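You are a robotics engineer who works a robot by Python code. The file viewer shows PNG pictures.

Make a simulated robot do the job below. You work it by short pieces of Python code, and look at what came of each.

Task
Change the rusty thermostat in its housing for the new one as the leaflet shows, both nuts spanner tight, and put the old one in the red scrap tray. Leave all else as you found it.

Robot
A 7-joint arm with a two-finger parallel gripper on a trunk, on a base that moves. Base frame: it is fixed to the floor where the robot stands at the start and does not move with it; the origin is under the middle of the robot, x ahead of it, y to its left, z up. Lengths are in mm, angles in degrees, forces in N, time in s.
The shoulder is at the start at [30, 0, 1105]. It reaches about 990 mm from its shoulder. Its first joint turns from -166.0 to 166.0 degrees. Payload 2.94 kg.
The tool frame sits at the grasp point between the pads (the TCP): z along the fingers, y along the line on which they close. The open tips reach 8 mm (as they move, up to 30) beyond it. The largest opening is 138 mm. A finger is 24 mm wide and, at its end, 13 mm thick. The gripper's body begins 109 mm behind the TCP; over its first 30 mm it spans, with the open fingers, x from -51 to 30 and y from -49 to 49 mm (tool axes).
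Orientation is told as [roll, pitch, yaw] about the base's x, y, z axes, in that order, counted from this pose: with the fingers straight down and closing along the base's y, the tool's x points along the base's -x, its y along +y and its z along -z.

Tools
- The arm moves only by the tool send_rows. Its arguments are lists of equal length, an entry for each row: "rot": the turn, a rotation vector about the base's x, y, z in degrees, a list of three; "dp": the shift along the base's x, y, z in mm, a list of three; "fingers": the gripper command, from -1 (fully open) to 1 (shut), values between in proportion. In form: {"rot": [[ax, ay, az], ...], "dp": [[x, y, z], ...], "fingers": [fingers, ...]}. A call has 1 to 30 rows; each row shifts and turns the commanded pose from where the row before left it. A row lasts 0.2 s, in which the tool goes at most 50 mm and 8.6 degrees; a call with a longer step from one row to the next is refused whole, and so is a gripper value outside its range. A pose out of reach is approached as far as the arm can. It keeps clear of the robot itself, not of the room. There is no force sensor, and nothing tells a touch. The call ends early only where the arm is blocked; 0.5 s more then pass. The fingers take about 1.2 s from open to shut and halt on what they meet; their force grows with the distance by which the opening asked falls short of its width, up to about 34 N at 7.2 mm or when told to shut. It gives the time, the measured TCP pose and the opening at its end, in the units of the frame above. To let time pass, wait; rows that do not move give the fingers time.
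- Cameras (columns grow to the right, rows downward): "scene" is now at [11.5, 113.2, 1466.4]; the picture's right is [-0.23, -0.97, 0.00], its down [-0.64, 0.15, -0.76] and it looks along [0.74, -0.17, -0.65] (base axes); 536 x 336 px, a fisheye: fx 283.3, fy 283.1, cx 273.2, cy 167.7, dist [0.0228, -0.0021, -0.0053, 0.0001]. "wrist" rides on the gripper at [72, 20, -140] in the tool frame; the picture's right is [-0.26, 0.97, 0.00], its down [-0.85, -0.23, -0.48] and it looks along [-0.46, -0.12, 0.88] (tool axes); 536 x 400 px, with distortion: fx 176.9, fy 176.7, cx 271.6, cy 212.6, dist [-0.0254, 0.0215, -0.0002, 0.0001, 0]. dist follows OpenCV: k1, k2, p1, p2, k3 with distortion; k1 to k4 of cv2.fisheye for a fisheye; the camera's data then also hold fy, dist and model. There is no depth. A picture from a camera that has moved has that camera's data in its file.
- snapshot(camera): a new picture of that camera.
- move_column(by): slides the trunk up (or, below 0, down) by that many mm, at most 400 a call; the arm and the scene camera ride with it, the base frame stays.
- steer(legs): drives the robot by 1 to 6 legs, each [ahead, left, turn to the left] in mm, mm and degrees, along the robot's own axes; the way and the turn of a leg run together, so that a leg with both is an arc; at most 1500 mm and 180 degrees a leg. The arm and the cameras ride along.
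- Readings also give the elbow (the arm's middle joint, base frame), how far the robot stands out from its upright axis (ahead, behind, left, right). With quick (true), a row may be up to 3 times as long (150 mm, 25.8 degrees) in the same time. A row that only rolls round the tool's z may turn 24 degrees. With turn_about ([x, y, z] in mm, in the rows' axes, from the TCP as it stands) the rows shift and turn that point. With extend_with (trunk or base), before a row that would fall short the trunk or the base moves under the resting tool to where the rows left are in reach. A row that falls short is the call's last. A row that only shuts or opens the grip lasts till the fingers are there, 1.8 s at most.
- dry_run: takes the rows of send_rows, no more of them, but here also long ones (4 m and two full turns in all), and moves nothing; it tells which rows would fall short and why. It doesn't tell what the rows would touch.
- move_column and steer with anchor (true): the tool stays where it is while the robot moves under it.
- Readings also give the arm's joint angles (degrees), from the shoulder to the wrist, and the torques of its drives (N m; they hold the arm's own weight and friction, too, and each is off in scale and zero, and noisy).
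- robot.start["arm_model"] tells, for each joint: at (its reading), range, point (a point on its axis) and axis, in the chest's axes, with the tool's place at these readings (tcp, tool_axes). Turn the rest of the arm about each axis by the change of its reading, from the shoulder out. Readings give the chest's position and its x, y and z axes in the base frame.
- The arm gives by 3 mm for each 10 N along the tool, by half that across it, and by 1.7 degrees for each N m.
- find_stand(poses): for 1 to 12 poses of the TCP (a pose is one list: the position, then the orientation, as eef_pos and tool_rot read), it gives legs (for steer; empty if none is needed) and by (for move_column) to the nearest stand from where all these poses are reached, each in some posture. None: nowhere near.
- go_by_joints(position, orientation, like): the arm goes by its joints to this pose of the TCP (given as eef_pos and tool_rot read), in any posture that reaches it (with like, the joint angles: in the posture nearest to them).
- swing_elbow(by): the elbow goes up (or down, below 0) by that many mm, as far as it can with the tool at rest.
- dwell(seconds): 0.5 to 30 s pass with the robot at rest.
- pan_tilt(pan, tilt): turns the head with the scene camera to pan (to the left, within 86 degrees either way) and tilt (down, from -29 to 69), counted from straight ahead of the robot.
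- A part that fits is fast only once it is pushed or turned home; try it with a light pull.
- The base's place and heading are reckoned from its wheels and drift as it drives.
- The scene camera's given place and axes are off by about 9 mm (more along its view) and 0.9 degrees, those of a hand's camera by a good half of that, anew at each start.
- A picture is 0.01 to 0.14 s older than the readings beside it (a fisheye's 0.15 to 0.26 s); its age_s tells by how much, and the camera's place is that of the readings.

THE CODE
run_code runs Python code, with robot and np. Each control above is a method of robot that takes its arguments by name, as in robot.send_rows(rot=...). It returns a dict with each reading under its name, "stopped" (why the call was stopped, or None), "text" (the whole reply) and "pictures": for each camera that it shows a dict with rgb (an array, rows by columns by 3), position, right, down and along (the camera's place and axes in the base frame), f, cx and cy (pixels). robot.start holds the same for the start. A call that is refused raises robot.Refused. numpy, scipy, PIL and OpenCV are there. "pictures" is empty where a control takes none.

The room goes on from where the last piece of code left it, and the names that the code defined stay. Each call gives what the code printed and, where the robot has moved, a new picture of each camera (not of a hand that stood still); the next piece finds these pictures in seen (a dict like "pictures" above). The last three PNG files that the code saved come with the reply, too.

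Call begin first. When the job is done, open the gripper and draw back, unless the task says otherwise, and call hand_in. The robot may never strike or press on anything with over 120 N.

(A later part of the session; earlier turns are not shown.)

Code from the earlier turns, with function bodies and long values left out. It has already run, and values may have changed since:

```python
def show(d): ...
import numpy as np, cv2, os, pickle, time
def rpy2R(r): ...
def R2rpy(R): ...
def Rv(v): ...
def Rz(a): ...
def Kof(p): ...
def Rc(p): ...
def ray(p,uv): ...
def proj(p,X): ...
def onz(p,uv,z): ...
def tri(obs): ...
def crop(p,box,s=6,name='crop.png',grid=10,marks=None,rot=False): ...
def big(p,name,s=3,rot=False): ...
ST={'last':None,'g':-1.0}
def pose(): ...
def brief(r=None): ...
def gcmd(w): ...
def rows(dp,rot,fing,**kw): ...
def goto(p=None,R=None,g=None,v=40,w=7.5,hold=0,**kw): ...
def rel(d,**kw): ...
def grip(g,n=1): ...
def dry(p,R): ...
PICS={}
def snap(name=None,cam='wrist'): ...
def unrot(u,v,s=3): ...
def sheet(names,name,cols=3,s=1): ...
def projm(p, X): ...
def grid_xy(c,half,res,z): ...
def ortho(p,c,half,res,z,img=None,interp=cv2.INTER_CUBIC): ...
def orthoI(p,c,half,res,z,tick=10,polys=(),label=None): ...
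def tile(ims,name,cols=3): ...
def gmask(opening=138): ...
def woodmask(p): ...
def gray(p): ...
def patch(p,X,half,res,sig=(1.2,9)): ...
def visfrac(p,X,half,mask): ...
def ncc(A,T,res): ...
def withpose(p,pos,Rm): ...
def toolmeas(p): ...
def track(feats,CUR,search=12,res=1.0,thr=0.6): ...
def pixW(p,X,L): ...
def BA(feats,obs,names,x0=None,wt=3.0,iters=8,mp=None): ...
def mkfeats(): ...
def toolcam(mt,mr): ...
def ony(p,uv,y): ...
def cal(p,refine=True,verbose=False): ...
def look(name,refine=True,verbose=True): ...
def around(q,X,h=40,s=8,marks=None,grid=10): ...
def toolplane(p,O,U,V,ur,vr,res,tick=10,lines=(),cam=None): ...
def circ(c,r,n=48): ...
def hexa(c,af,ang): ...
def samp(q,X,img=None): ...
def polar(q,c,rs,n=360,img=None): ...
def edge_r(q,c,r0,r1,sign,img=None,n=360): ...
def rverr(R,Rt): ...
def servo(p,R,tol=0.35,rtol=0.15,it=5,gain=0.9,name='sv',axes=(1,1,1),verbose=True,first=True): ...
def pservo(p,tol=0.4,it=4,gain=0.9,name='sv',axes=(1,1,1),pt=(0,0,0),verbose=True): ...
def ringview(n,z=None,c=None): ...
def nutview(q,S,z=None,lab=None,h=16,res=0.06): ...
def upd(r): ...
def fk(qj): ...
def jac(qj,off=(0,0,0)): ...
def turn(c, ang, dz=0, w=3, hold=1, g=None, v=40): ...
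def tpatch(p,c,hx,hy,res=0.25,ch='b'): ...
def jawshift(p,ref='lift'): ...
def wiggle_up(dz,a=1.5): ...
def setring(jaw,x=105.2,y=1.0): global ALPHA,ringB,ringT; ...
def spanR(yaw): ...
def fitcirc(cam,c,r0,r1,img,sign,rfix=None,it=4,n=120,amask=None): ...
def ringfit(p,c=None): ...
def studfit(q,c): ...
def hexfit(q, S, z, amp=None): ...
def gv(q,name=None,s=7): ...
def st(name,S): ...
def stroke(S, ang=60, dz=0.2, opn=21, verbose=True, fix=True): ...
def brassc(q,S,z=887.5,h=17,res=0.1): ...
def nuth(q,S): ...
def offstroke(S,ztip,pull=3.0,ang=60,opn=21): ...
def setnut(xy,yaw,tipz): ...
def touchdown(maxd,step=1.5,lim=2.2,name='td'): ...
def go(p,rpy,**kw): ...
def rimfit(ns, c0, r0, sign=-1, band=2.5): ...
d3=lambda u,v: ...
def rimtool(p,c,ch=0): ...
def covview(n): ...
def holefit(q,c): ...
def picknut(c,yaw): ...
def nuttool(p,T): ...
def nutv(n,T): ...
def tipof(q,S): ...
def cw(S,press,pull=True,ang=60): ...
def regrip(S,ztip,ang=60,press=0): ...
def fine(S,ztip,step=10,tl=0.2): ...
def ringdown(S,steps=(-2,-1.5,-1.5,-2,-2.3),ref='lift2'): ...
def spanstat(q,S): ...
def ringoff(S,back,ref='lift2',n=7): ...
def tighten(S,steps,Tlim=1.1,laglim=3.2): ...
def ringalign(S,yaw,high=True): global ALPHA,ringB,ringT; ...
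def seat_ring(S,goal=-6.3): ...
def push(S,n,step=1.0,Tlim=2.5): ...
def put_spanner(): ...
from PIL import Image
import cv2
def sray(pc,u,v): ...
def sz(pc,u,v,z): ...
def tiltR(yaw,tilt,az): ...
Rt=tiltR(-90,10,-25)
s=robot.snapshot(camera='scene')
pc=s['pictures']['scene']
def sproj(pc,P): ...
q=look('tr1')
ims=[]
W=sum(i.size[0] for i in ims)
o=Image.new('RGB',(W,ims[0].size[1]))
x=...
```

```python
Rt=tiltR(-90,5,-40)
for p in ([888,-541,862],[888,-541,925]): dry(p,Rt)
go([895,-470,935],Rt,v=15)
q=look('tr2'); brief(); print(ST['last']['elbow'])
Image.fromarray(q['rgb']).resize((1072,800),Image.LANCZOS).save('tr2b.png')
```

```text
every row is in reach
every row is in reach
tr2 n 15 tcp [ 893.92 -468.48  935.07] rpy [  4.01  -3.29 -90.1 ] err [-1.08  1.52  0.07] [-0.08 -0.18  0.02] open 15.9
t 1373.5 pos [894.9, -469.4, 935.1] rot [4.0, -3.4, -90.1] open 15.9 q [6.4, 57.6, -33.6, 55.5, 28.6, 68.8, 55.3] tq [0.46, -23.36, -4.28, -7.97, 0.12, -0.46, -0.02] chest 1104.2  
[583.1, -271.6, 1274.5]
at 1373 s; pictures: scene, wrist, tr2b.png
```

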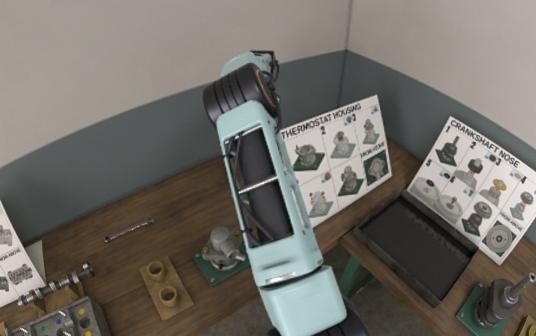

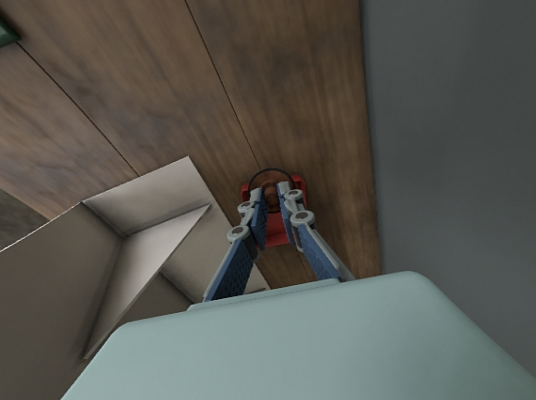

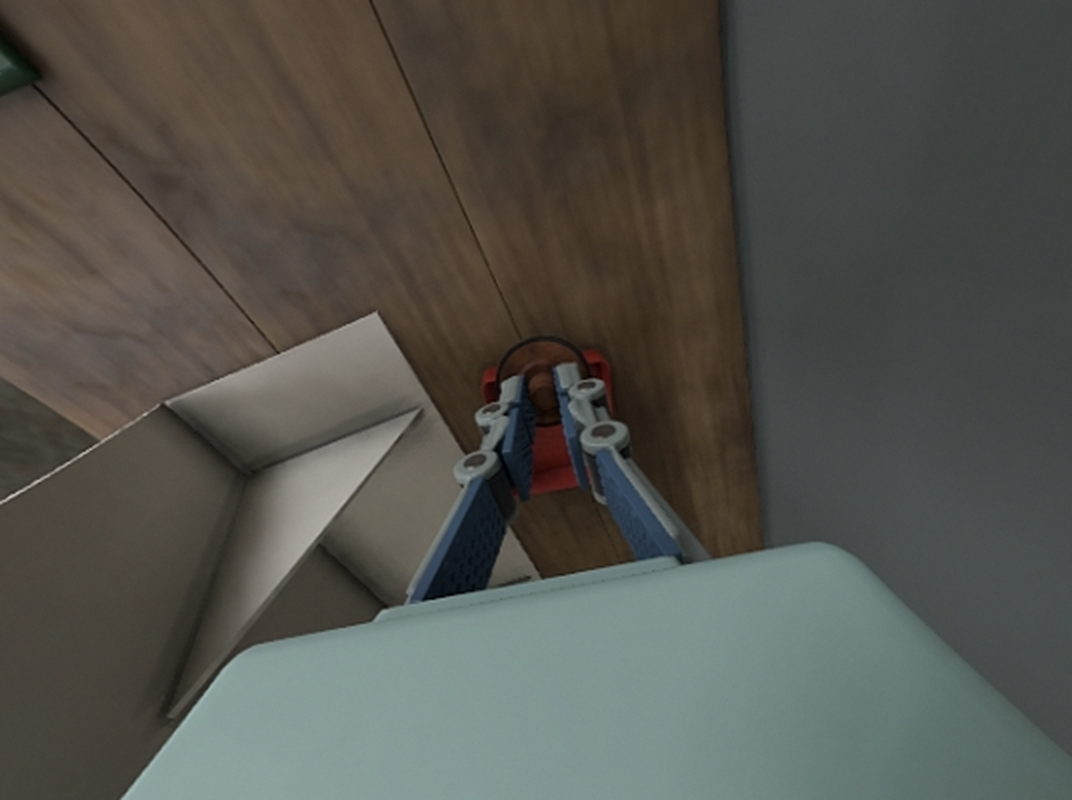

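```python
def clear():
    L=ST['last']; e=np.array(L['elbow']); t,Rr=pose(); w=t-272*Rr[:,2]
    top=np.array([753,-428,1058.])+np.linspace(0,1,200)[:,None]*np.array([37,-402,0])
    def dseg(a,b):
        P=a+np.linspace(0,1,100)[:,None]*(b-a); return np.linalg.norm(P[:,None]-top[None],axis=2).min().round(0)
    print('elbow',e,'wrist',w.round(0),'forearm-axis to leaflet top',dseg(e,w),'hand-axis',dseg(w,t))
go([887,-538,920],Rt,v=12)
q=look('tr3'); brief(); clear()
orthoI(q,[892,-553],110,0.4,829,tick=20).save('tr3o.png')
```

```text
tr3 n 0 tcp [ 886.47 -536.95  918.96] rpy [  4.05  -3.31 -90.07] err [-0.53  1.05 -1.04] [-0.1  -0.22  0.05] open 15.9
t 1375.3 pos [886.9, -538.5, 917.9] rot [4.0, -3.4, -90.1] open 15.9 q [14.7, 62.8, -32.2, 46.7, 29.2, 71.2, 51.6] tq [-0.21, -23.74, -3.87, -8.39, 0.03, -0.59, -0.01] chest 1104.2  
elbow [ 586.2 -319.6 1243.2] wrist [ 868. -522. 1189.] forearm-axis to leaflet top 150.0 hand-axis 114.0
at 1375 s; pictures: scene, wrist, tr3o.png
```

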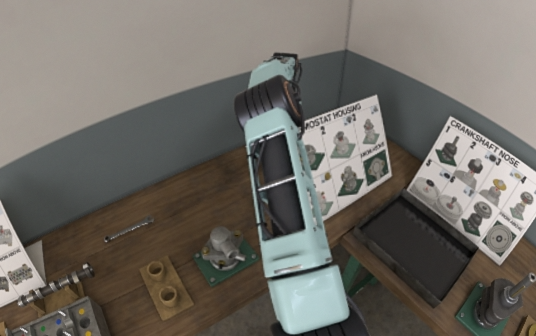

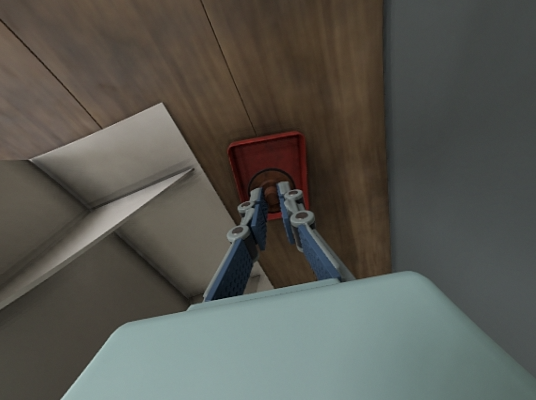

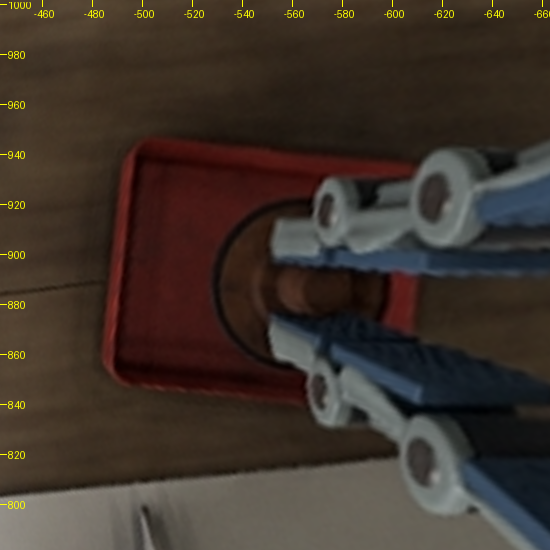

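```python
go([887,-541,895],Rt,v=8); clear()
go([887,-541,876],Rt,v=6); clear(); brief()
base=None
for k in range(8):
    rel([0,0,-1.5],hold=1); L=ST['last']
    print('cmd %.1f'%ST['cp'][2],'meas',L['eef_pos'],L['joint torques'],L['opening'])
    if k==0: base=L['joint torques'][1]
    elif L['joint torques'][1]-base>2.0: print('touch'); break
q=look('tr4'); clear()
Image.fromarray(q['rgb'][100:300,170:390]).resize((880,800),Image.LANCZOS).save('tr4b.png')
```

```text
elbow [ 586.4 -320.8 1233.4] wrist [ 867. -526. 1165.] forearm-axis to leaflet top 130.0 hand-axis 111.0
elbow [ 591.2 -324.  1225.6] wrist [ 867. -524. 1147.] forearm-axis to leaflet top 116.0 hand-axis 111.0
t 1377.6 pos [886.7, -539.7, 875.7] rot [4.1, -3.4, -90.1] open 15.9 q [15.1, 65.7, -31.1, 48.2, 29.7, 66.8, 50.9] tq [0.05, -24.59, -3.55, -7.88, 0.07, -0.53, 0.0] chest 1104.2  
cmd 874.5 meas [887.3, -539.8, 873.9] [-0.12, -23.86, -3.79, -7.48, 0.16, -0.55, -0.03] 15.9
cmd 873.0 meas [887.0, -540.3, 872.1] [-0.22, -24.49, -3.61, -7.7, 0.04, -0.41, -0.01] 15.9
cmd 871.5 meas [887.2, -540.8, 870.3] [0.16, -23.85, -3.92, -7.32, 0.06, -0.54, 0.1] 15.9
cmd 870.0 meas [886.4, -541.4, 870.7] [0.17, -23.39, -3.65, -8.09, 0.03, -0.39, 0.0] 15.9
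cmd 868.5 meas [885.0, -541.1, 869.2] [-0.8, -24.11, -3.83, -7.61, 0.19, -0.51, -0.08] 15.9
cmd 867.0 meas [885.8, -540.4, 866.6] [0.58, -23.88, -3.7, -7.82, 0.02, -0.45, -0.04] 15.9
cmd 865.5 meas [886.4, -540.0, 867.0] [0.21, -20.68, -2.77, -6.68, 0.28, -0.45, -0.07] 15.9
touch
tr4 n 0 tcp [ 885.77 -539.6   867.42] rpy [  4.1   -3.39 -90.09] err [-1.23  1.4   1.92] [-0.18 -0.27  0.03] open 15.9
elbow [ 593.4 -322.7 1222.8] wrist [ 867. -524. 1138.] forearm-axis to leaflet top 109.0 hand-axis 110.0
at 1382 s; pictures: scene, wrist, tr4b.png
```

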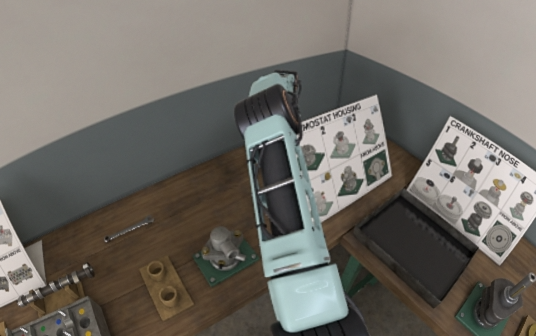

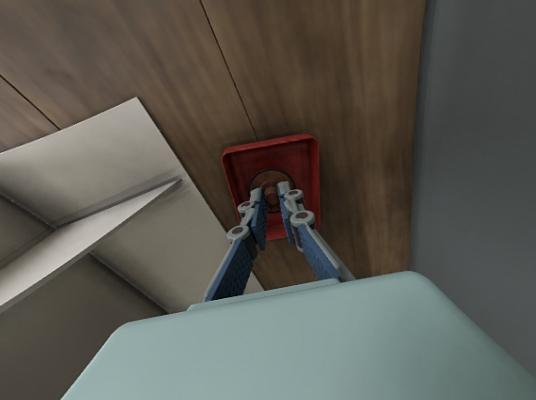

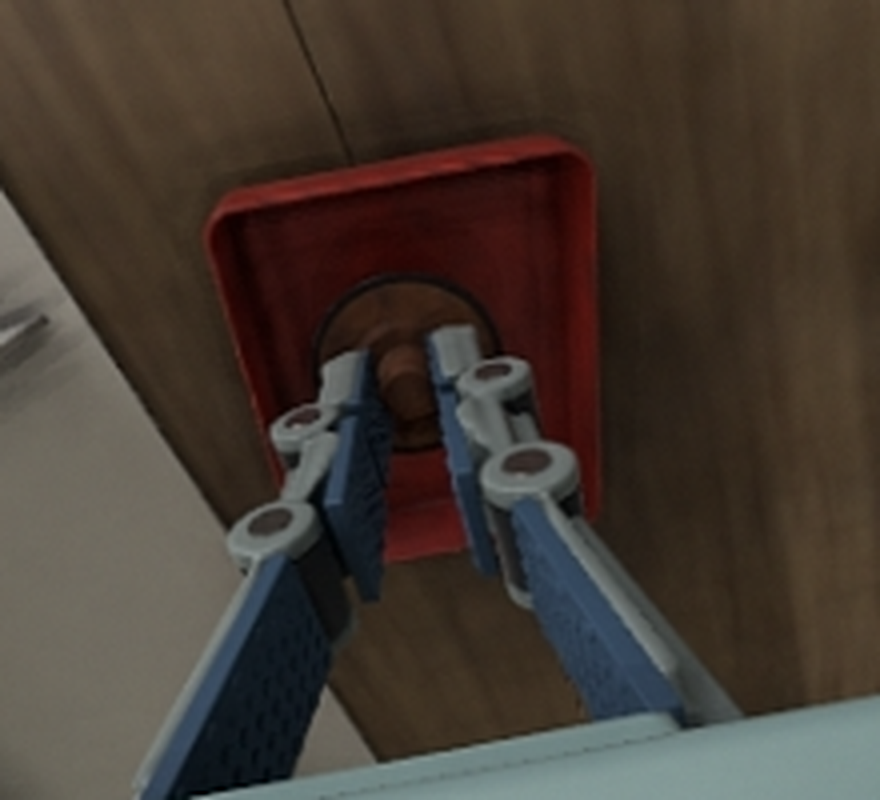

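```python
rel([0,0,0.8],hold=1)
grip(gcmd(22)); q=look('tr5'); brief()
grip(gcmd(30)); grip(gcmd(42)); q=look('tr6'); brief()
rel([0,0,25],v=6,hold=1); rel([0,0,35],v=12,hold=2)
q=look('tr7'); brief(); clear()
o=Image.new('RGB',(1320,400))
for i,n in enumerate(['tr5','tr6','tr7']): o.paste(Image.fromarray(PICS[n]['rgb'][100:300,170:390]).resize((440,400),Image.LANCZOS),(440*i,0))
o.save('tr7b.png')
```

```text
tr5 n 0 tcp [ 886.29 -539.96  865.33] rpy [  4.09  -3.27 -90.12] err [-0.71  1.04 -0.97] [-0.06 -0.25  0.  ] open 21.6
t 1383.4 pos [886.9, -540.5, 864.7] rot [4.1, -3.3, -90.1] open 21.6 q [15.0, 66.3, -30.9, 48.8, 29.8, 65.7, 50.8] tq [-0.35, -23.87, -3.93, -7.83, 0.02, -0.53, 0.02] chest 1104.1  
tr6 n 0 tcp [ 886.29 -539.8   865.48] rpy [  4.09  -3.27 -90.12] err [-0.71  1.2  -0.82] [-0.06 -0.26  0.01] open 41.6
t 1384.6 pos [886.9, -540.3, 864.9] rot [4.1, -3.3, -90.1] open 41.6 q [15.0, 66.3, -30.9, 48.8, 29.8, 65.7, 50.8] tq [-0.34, -23.78, -3.72, -7.54, 0.11, -0.41, 0.0] chest 1104.2  
tr7 n 0 tcp [ 886.3  -540.72  926.52] rpy [  4.12  -3.32 -90.08] err [-0.7   0.28  0.22] [-0.11 -0.29  0.04] open 41.6
t 1387.2 pos [886.6, -541.5, 926.2] rot [4.1, -3.3, -90.1] open 41.6 q [15.4, 62.4, -31.6, 46.0, 28.3, 71.9, 51.8] tq [0.05, -23.13, -3.31, -8.16, 0.1, -0.43, 0.01] chest 1104.1  
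elbow [ 582.3 -322.7 1246.1] wrist [ 867. -526. 1197.] forearm-axis to leaflet top 156.0 hand-axis 114.0
at 1387 s; pictures: scene, wrist, tr7b.png
```

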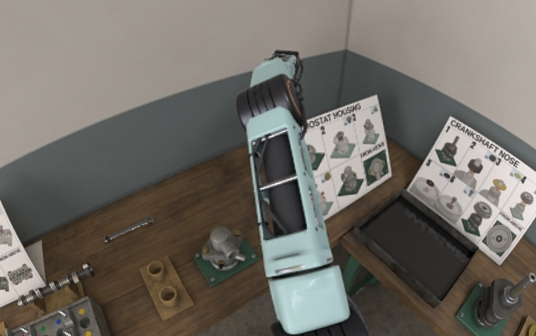

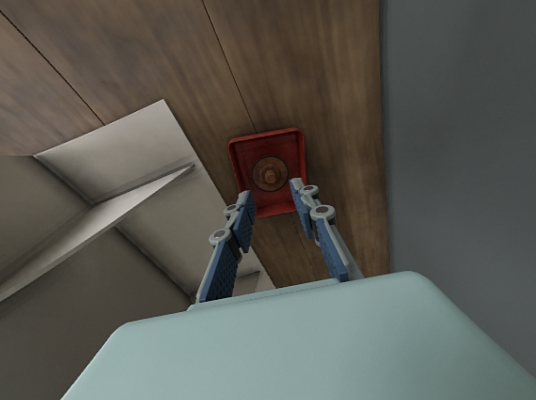

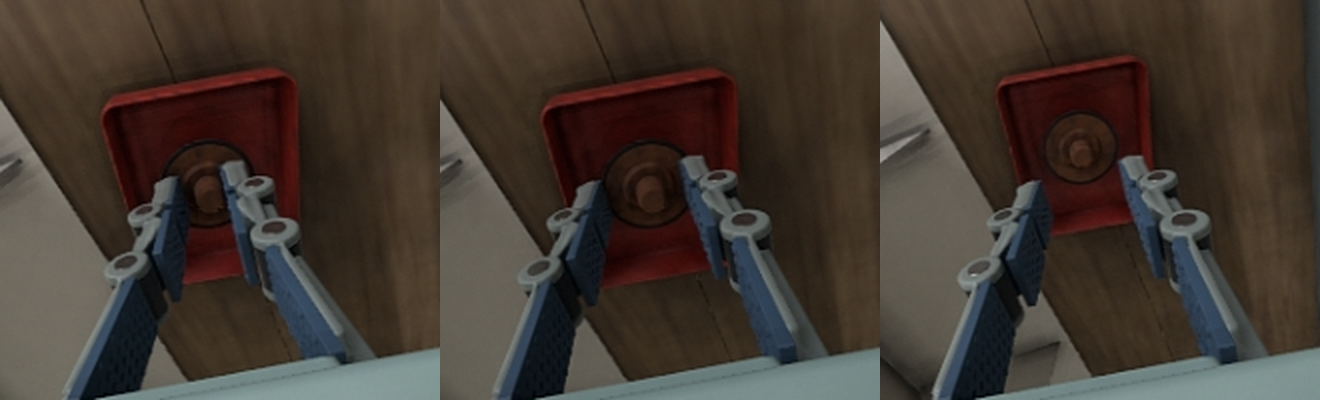

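```python
go([895,-470,945],Rt,v=15); go([900,-400,965],Rt,v=20); go([890,-310,990],Rt,v=25)
go([850,-220,1010],tiltR(-45,2,-25),v=30); go([760,-200,1020],[0,0,0],g=-1,v=30,hold=4)
q=look('fin0'); brief()
Image.fromarray(q['rgb']).resize((1340,1000),Image.LANCZOS).save('fin0b.png')
```

```text
fin0 n 111 tcp [ 758.98 -199.43 1019.71] rpy [ 0.27 -0.27  0.05] err [-1.02  0.57 -0.29] [ 0.27 -0.27  0.05] open 137.6
t 1395.6 pos [759.1, -198.8, 1019.7] rot [0.2, -0.1, 0.0] open 137.6 q [-16.4, 22.7, -18.5, 96.3, 8.3, 62.0, -4.7] tq [-0.08, -14.58, -2.14, -8.1, 0.1, -0.27, 0.04] chest 1104.7
at 1396 s; pictures: scene, wrist, fin0b.png
```

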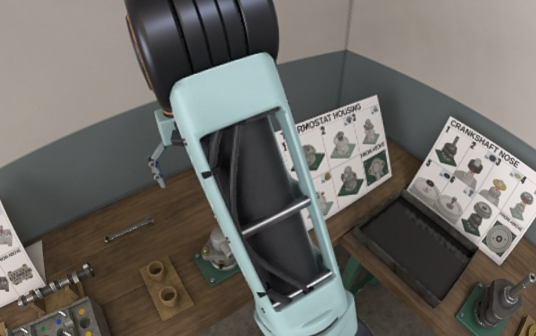

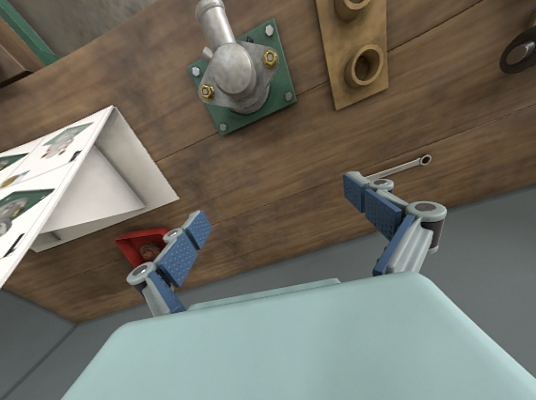

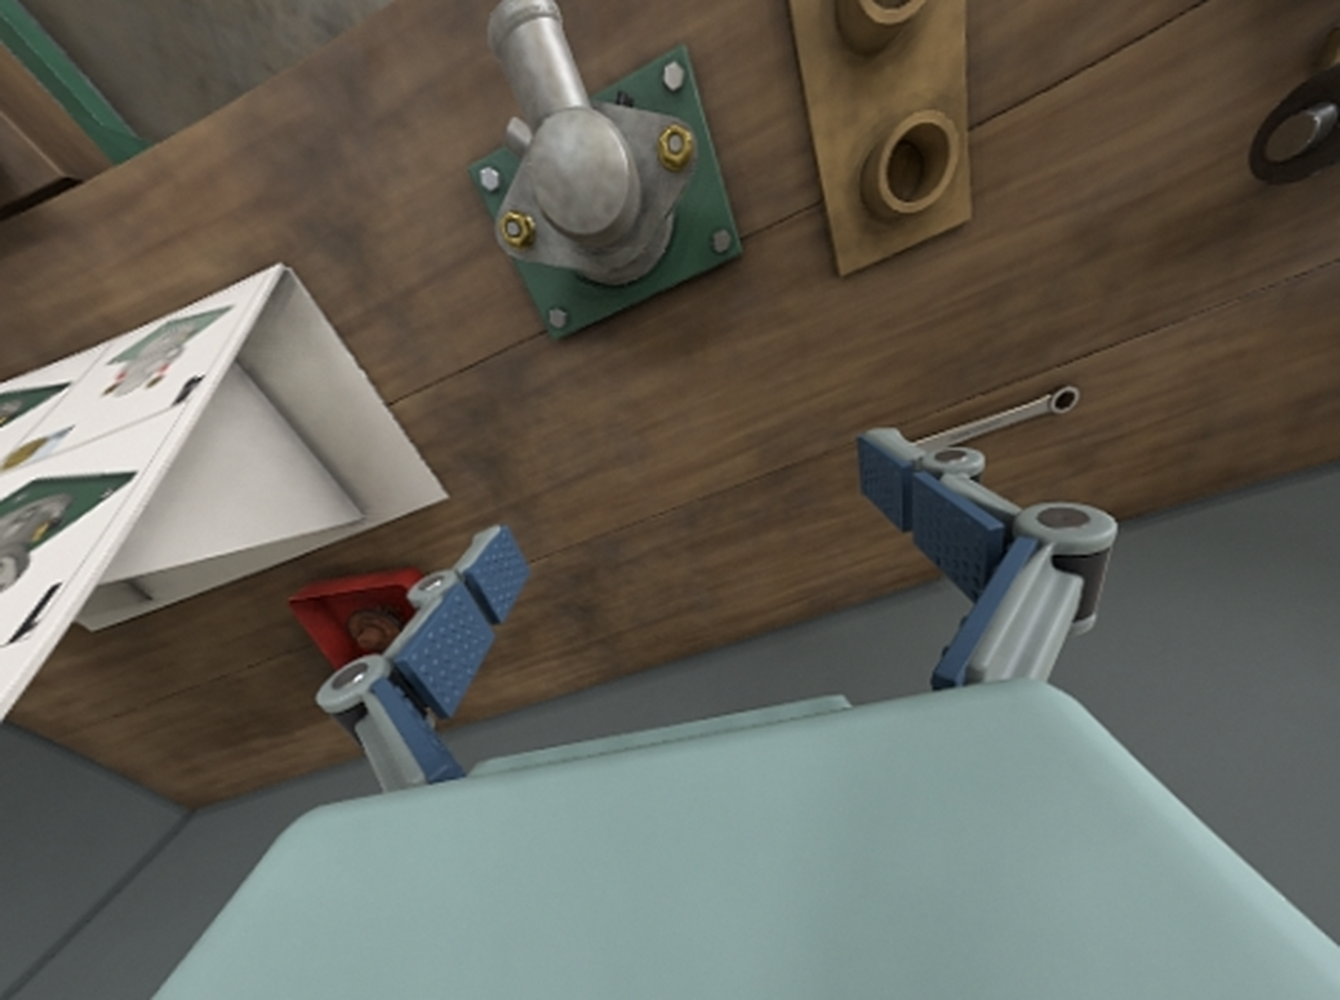

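```python
go([700,-120,1080],[0,0,0],v=30); q=look('fin1')
go([600,40,1120],[0,0,20],v=30,hold=2)
r=robot.pan_tilt(pan=-5,tilt=42); upd(r); robot.dwell(seconds=2)
s=robot.snapshot(camera='scene')
o=Image.new('RGB',(1072,1344))
o.paste(Image.fromarray(robot.start['pictures']['scene']['rgb']).resize((1072,672),Image.LANCZOS),(0,0))
o.paste(Image.fromarray(s['pictures']['scene']['rgb']).resize((1072,672),Image.LANCZOS),(0,672))
o.save('cmp.png')
Image.fromarray(PICS['fin1']['rgb']).resize((1340,1000),Image.LANCZOS).save('fin1b.png')
brief()
```

```text
fin1 n 117 tcp [ 698.89 -119.6  1078.32] rpy [ 0.22 -0.34  0.02] err [-1.11  0.4  -1.68] [ 0.22 -0.34  0.02] open 137.3
t 1400.1 pos [597.7, 41.2, 1119.1] rot [0.2, 0.0, 19.9] open 137.3 q [-40.6, 6.4, -3.1, 100.3, 0.6, 73.2, 17.3] tq [0.12, -10.92, -1.15, -8.42, 0.06, -0.26, -0.02] chest 1104.7
at 1402 s; pictures: scene, wrist, cmp.png, fin1b.png
```

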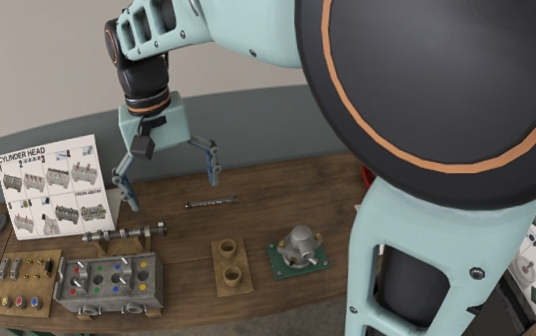

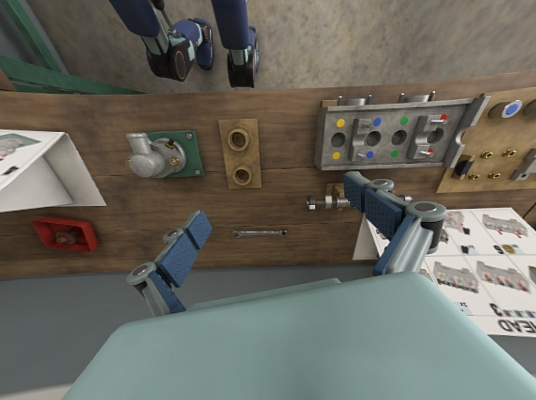

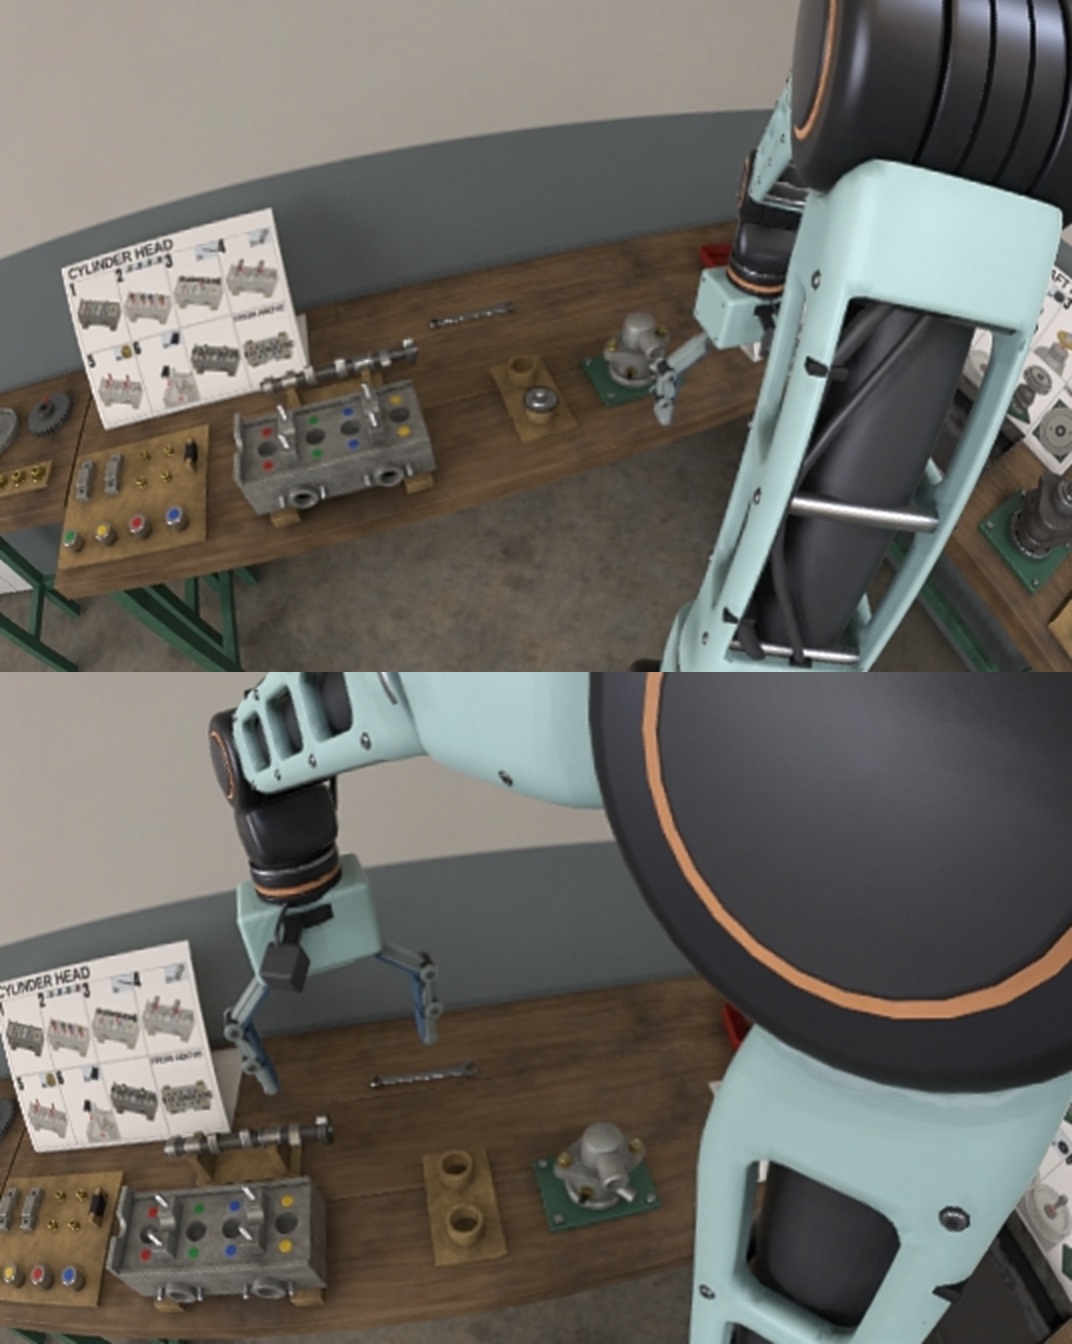

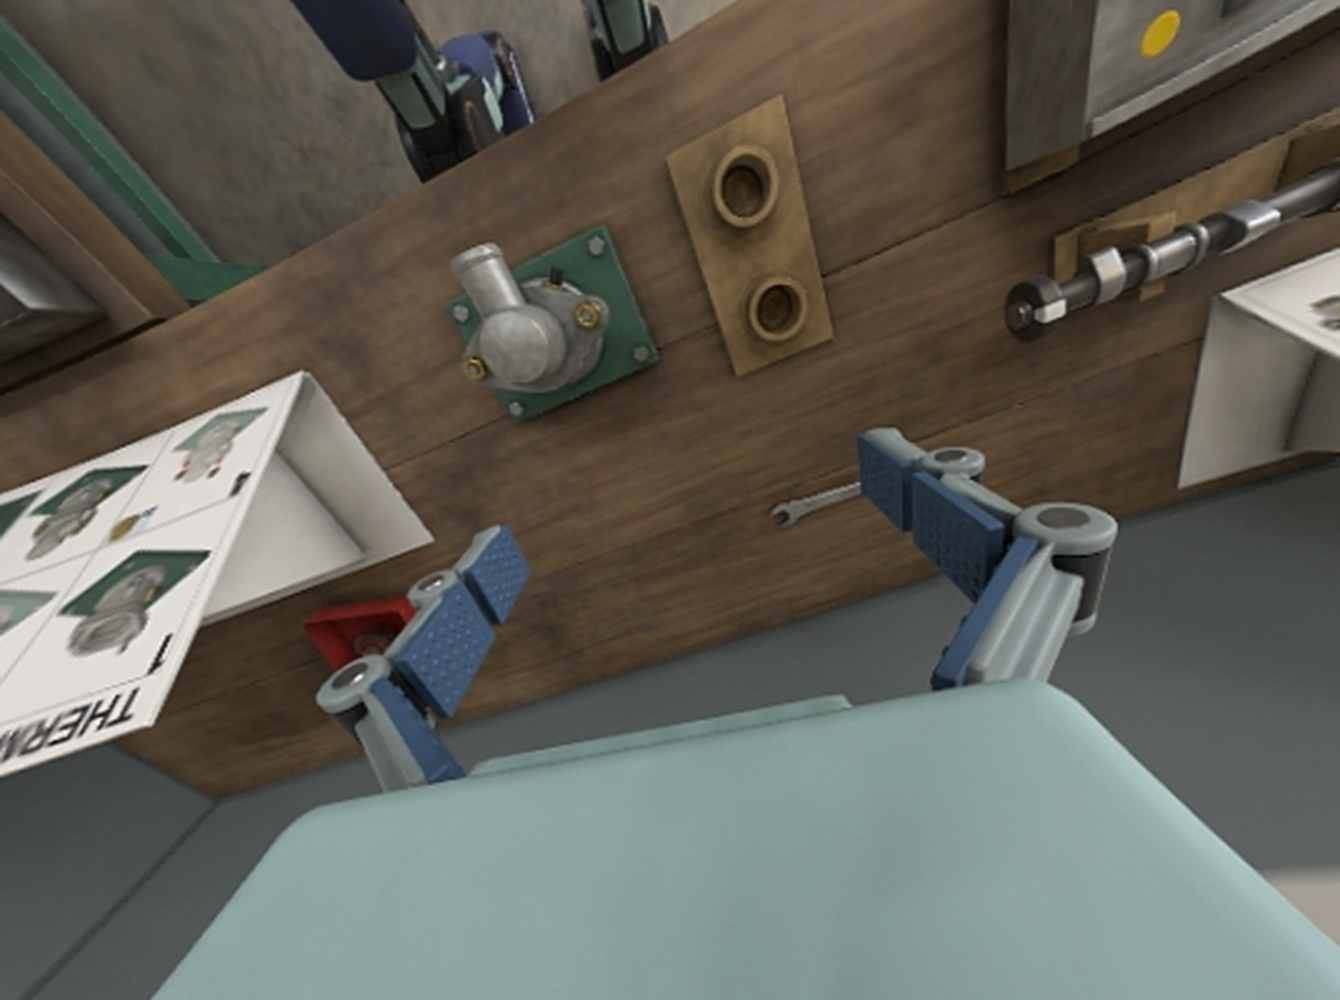

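Request:
hand_in()

```text
Handed in.
```

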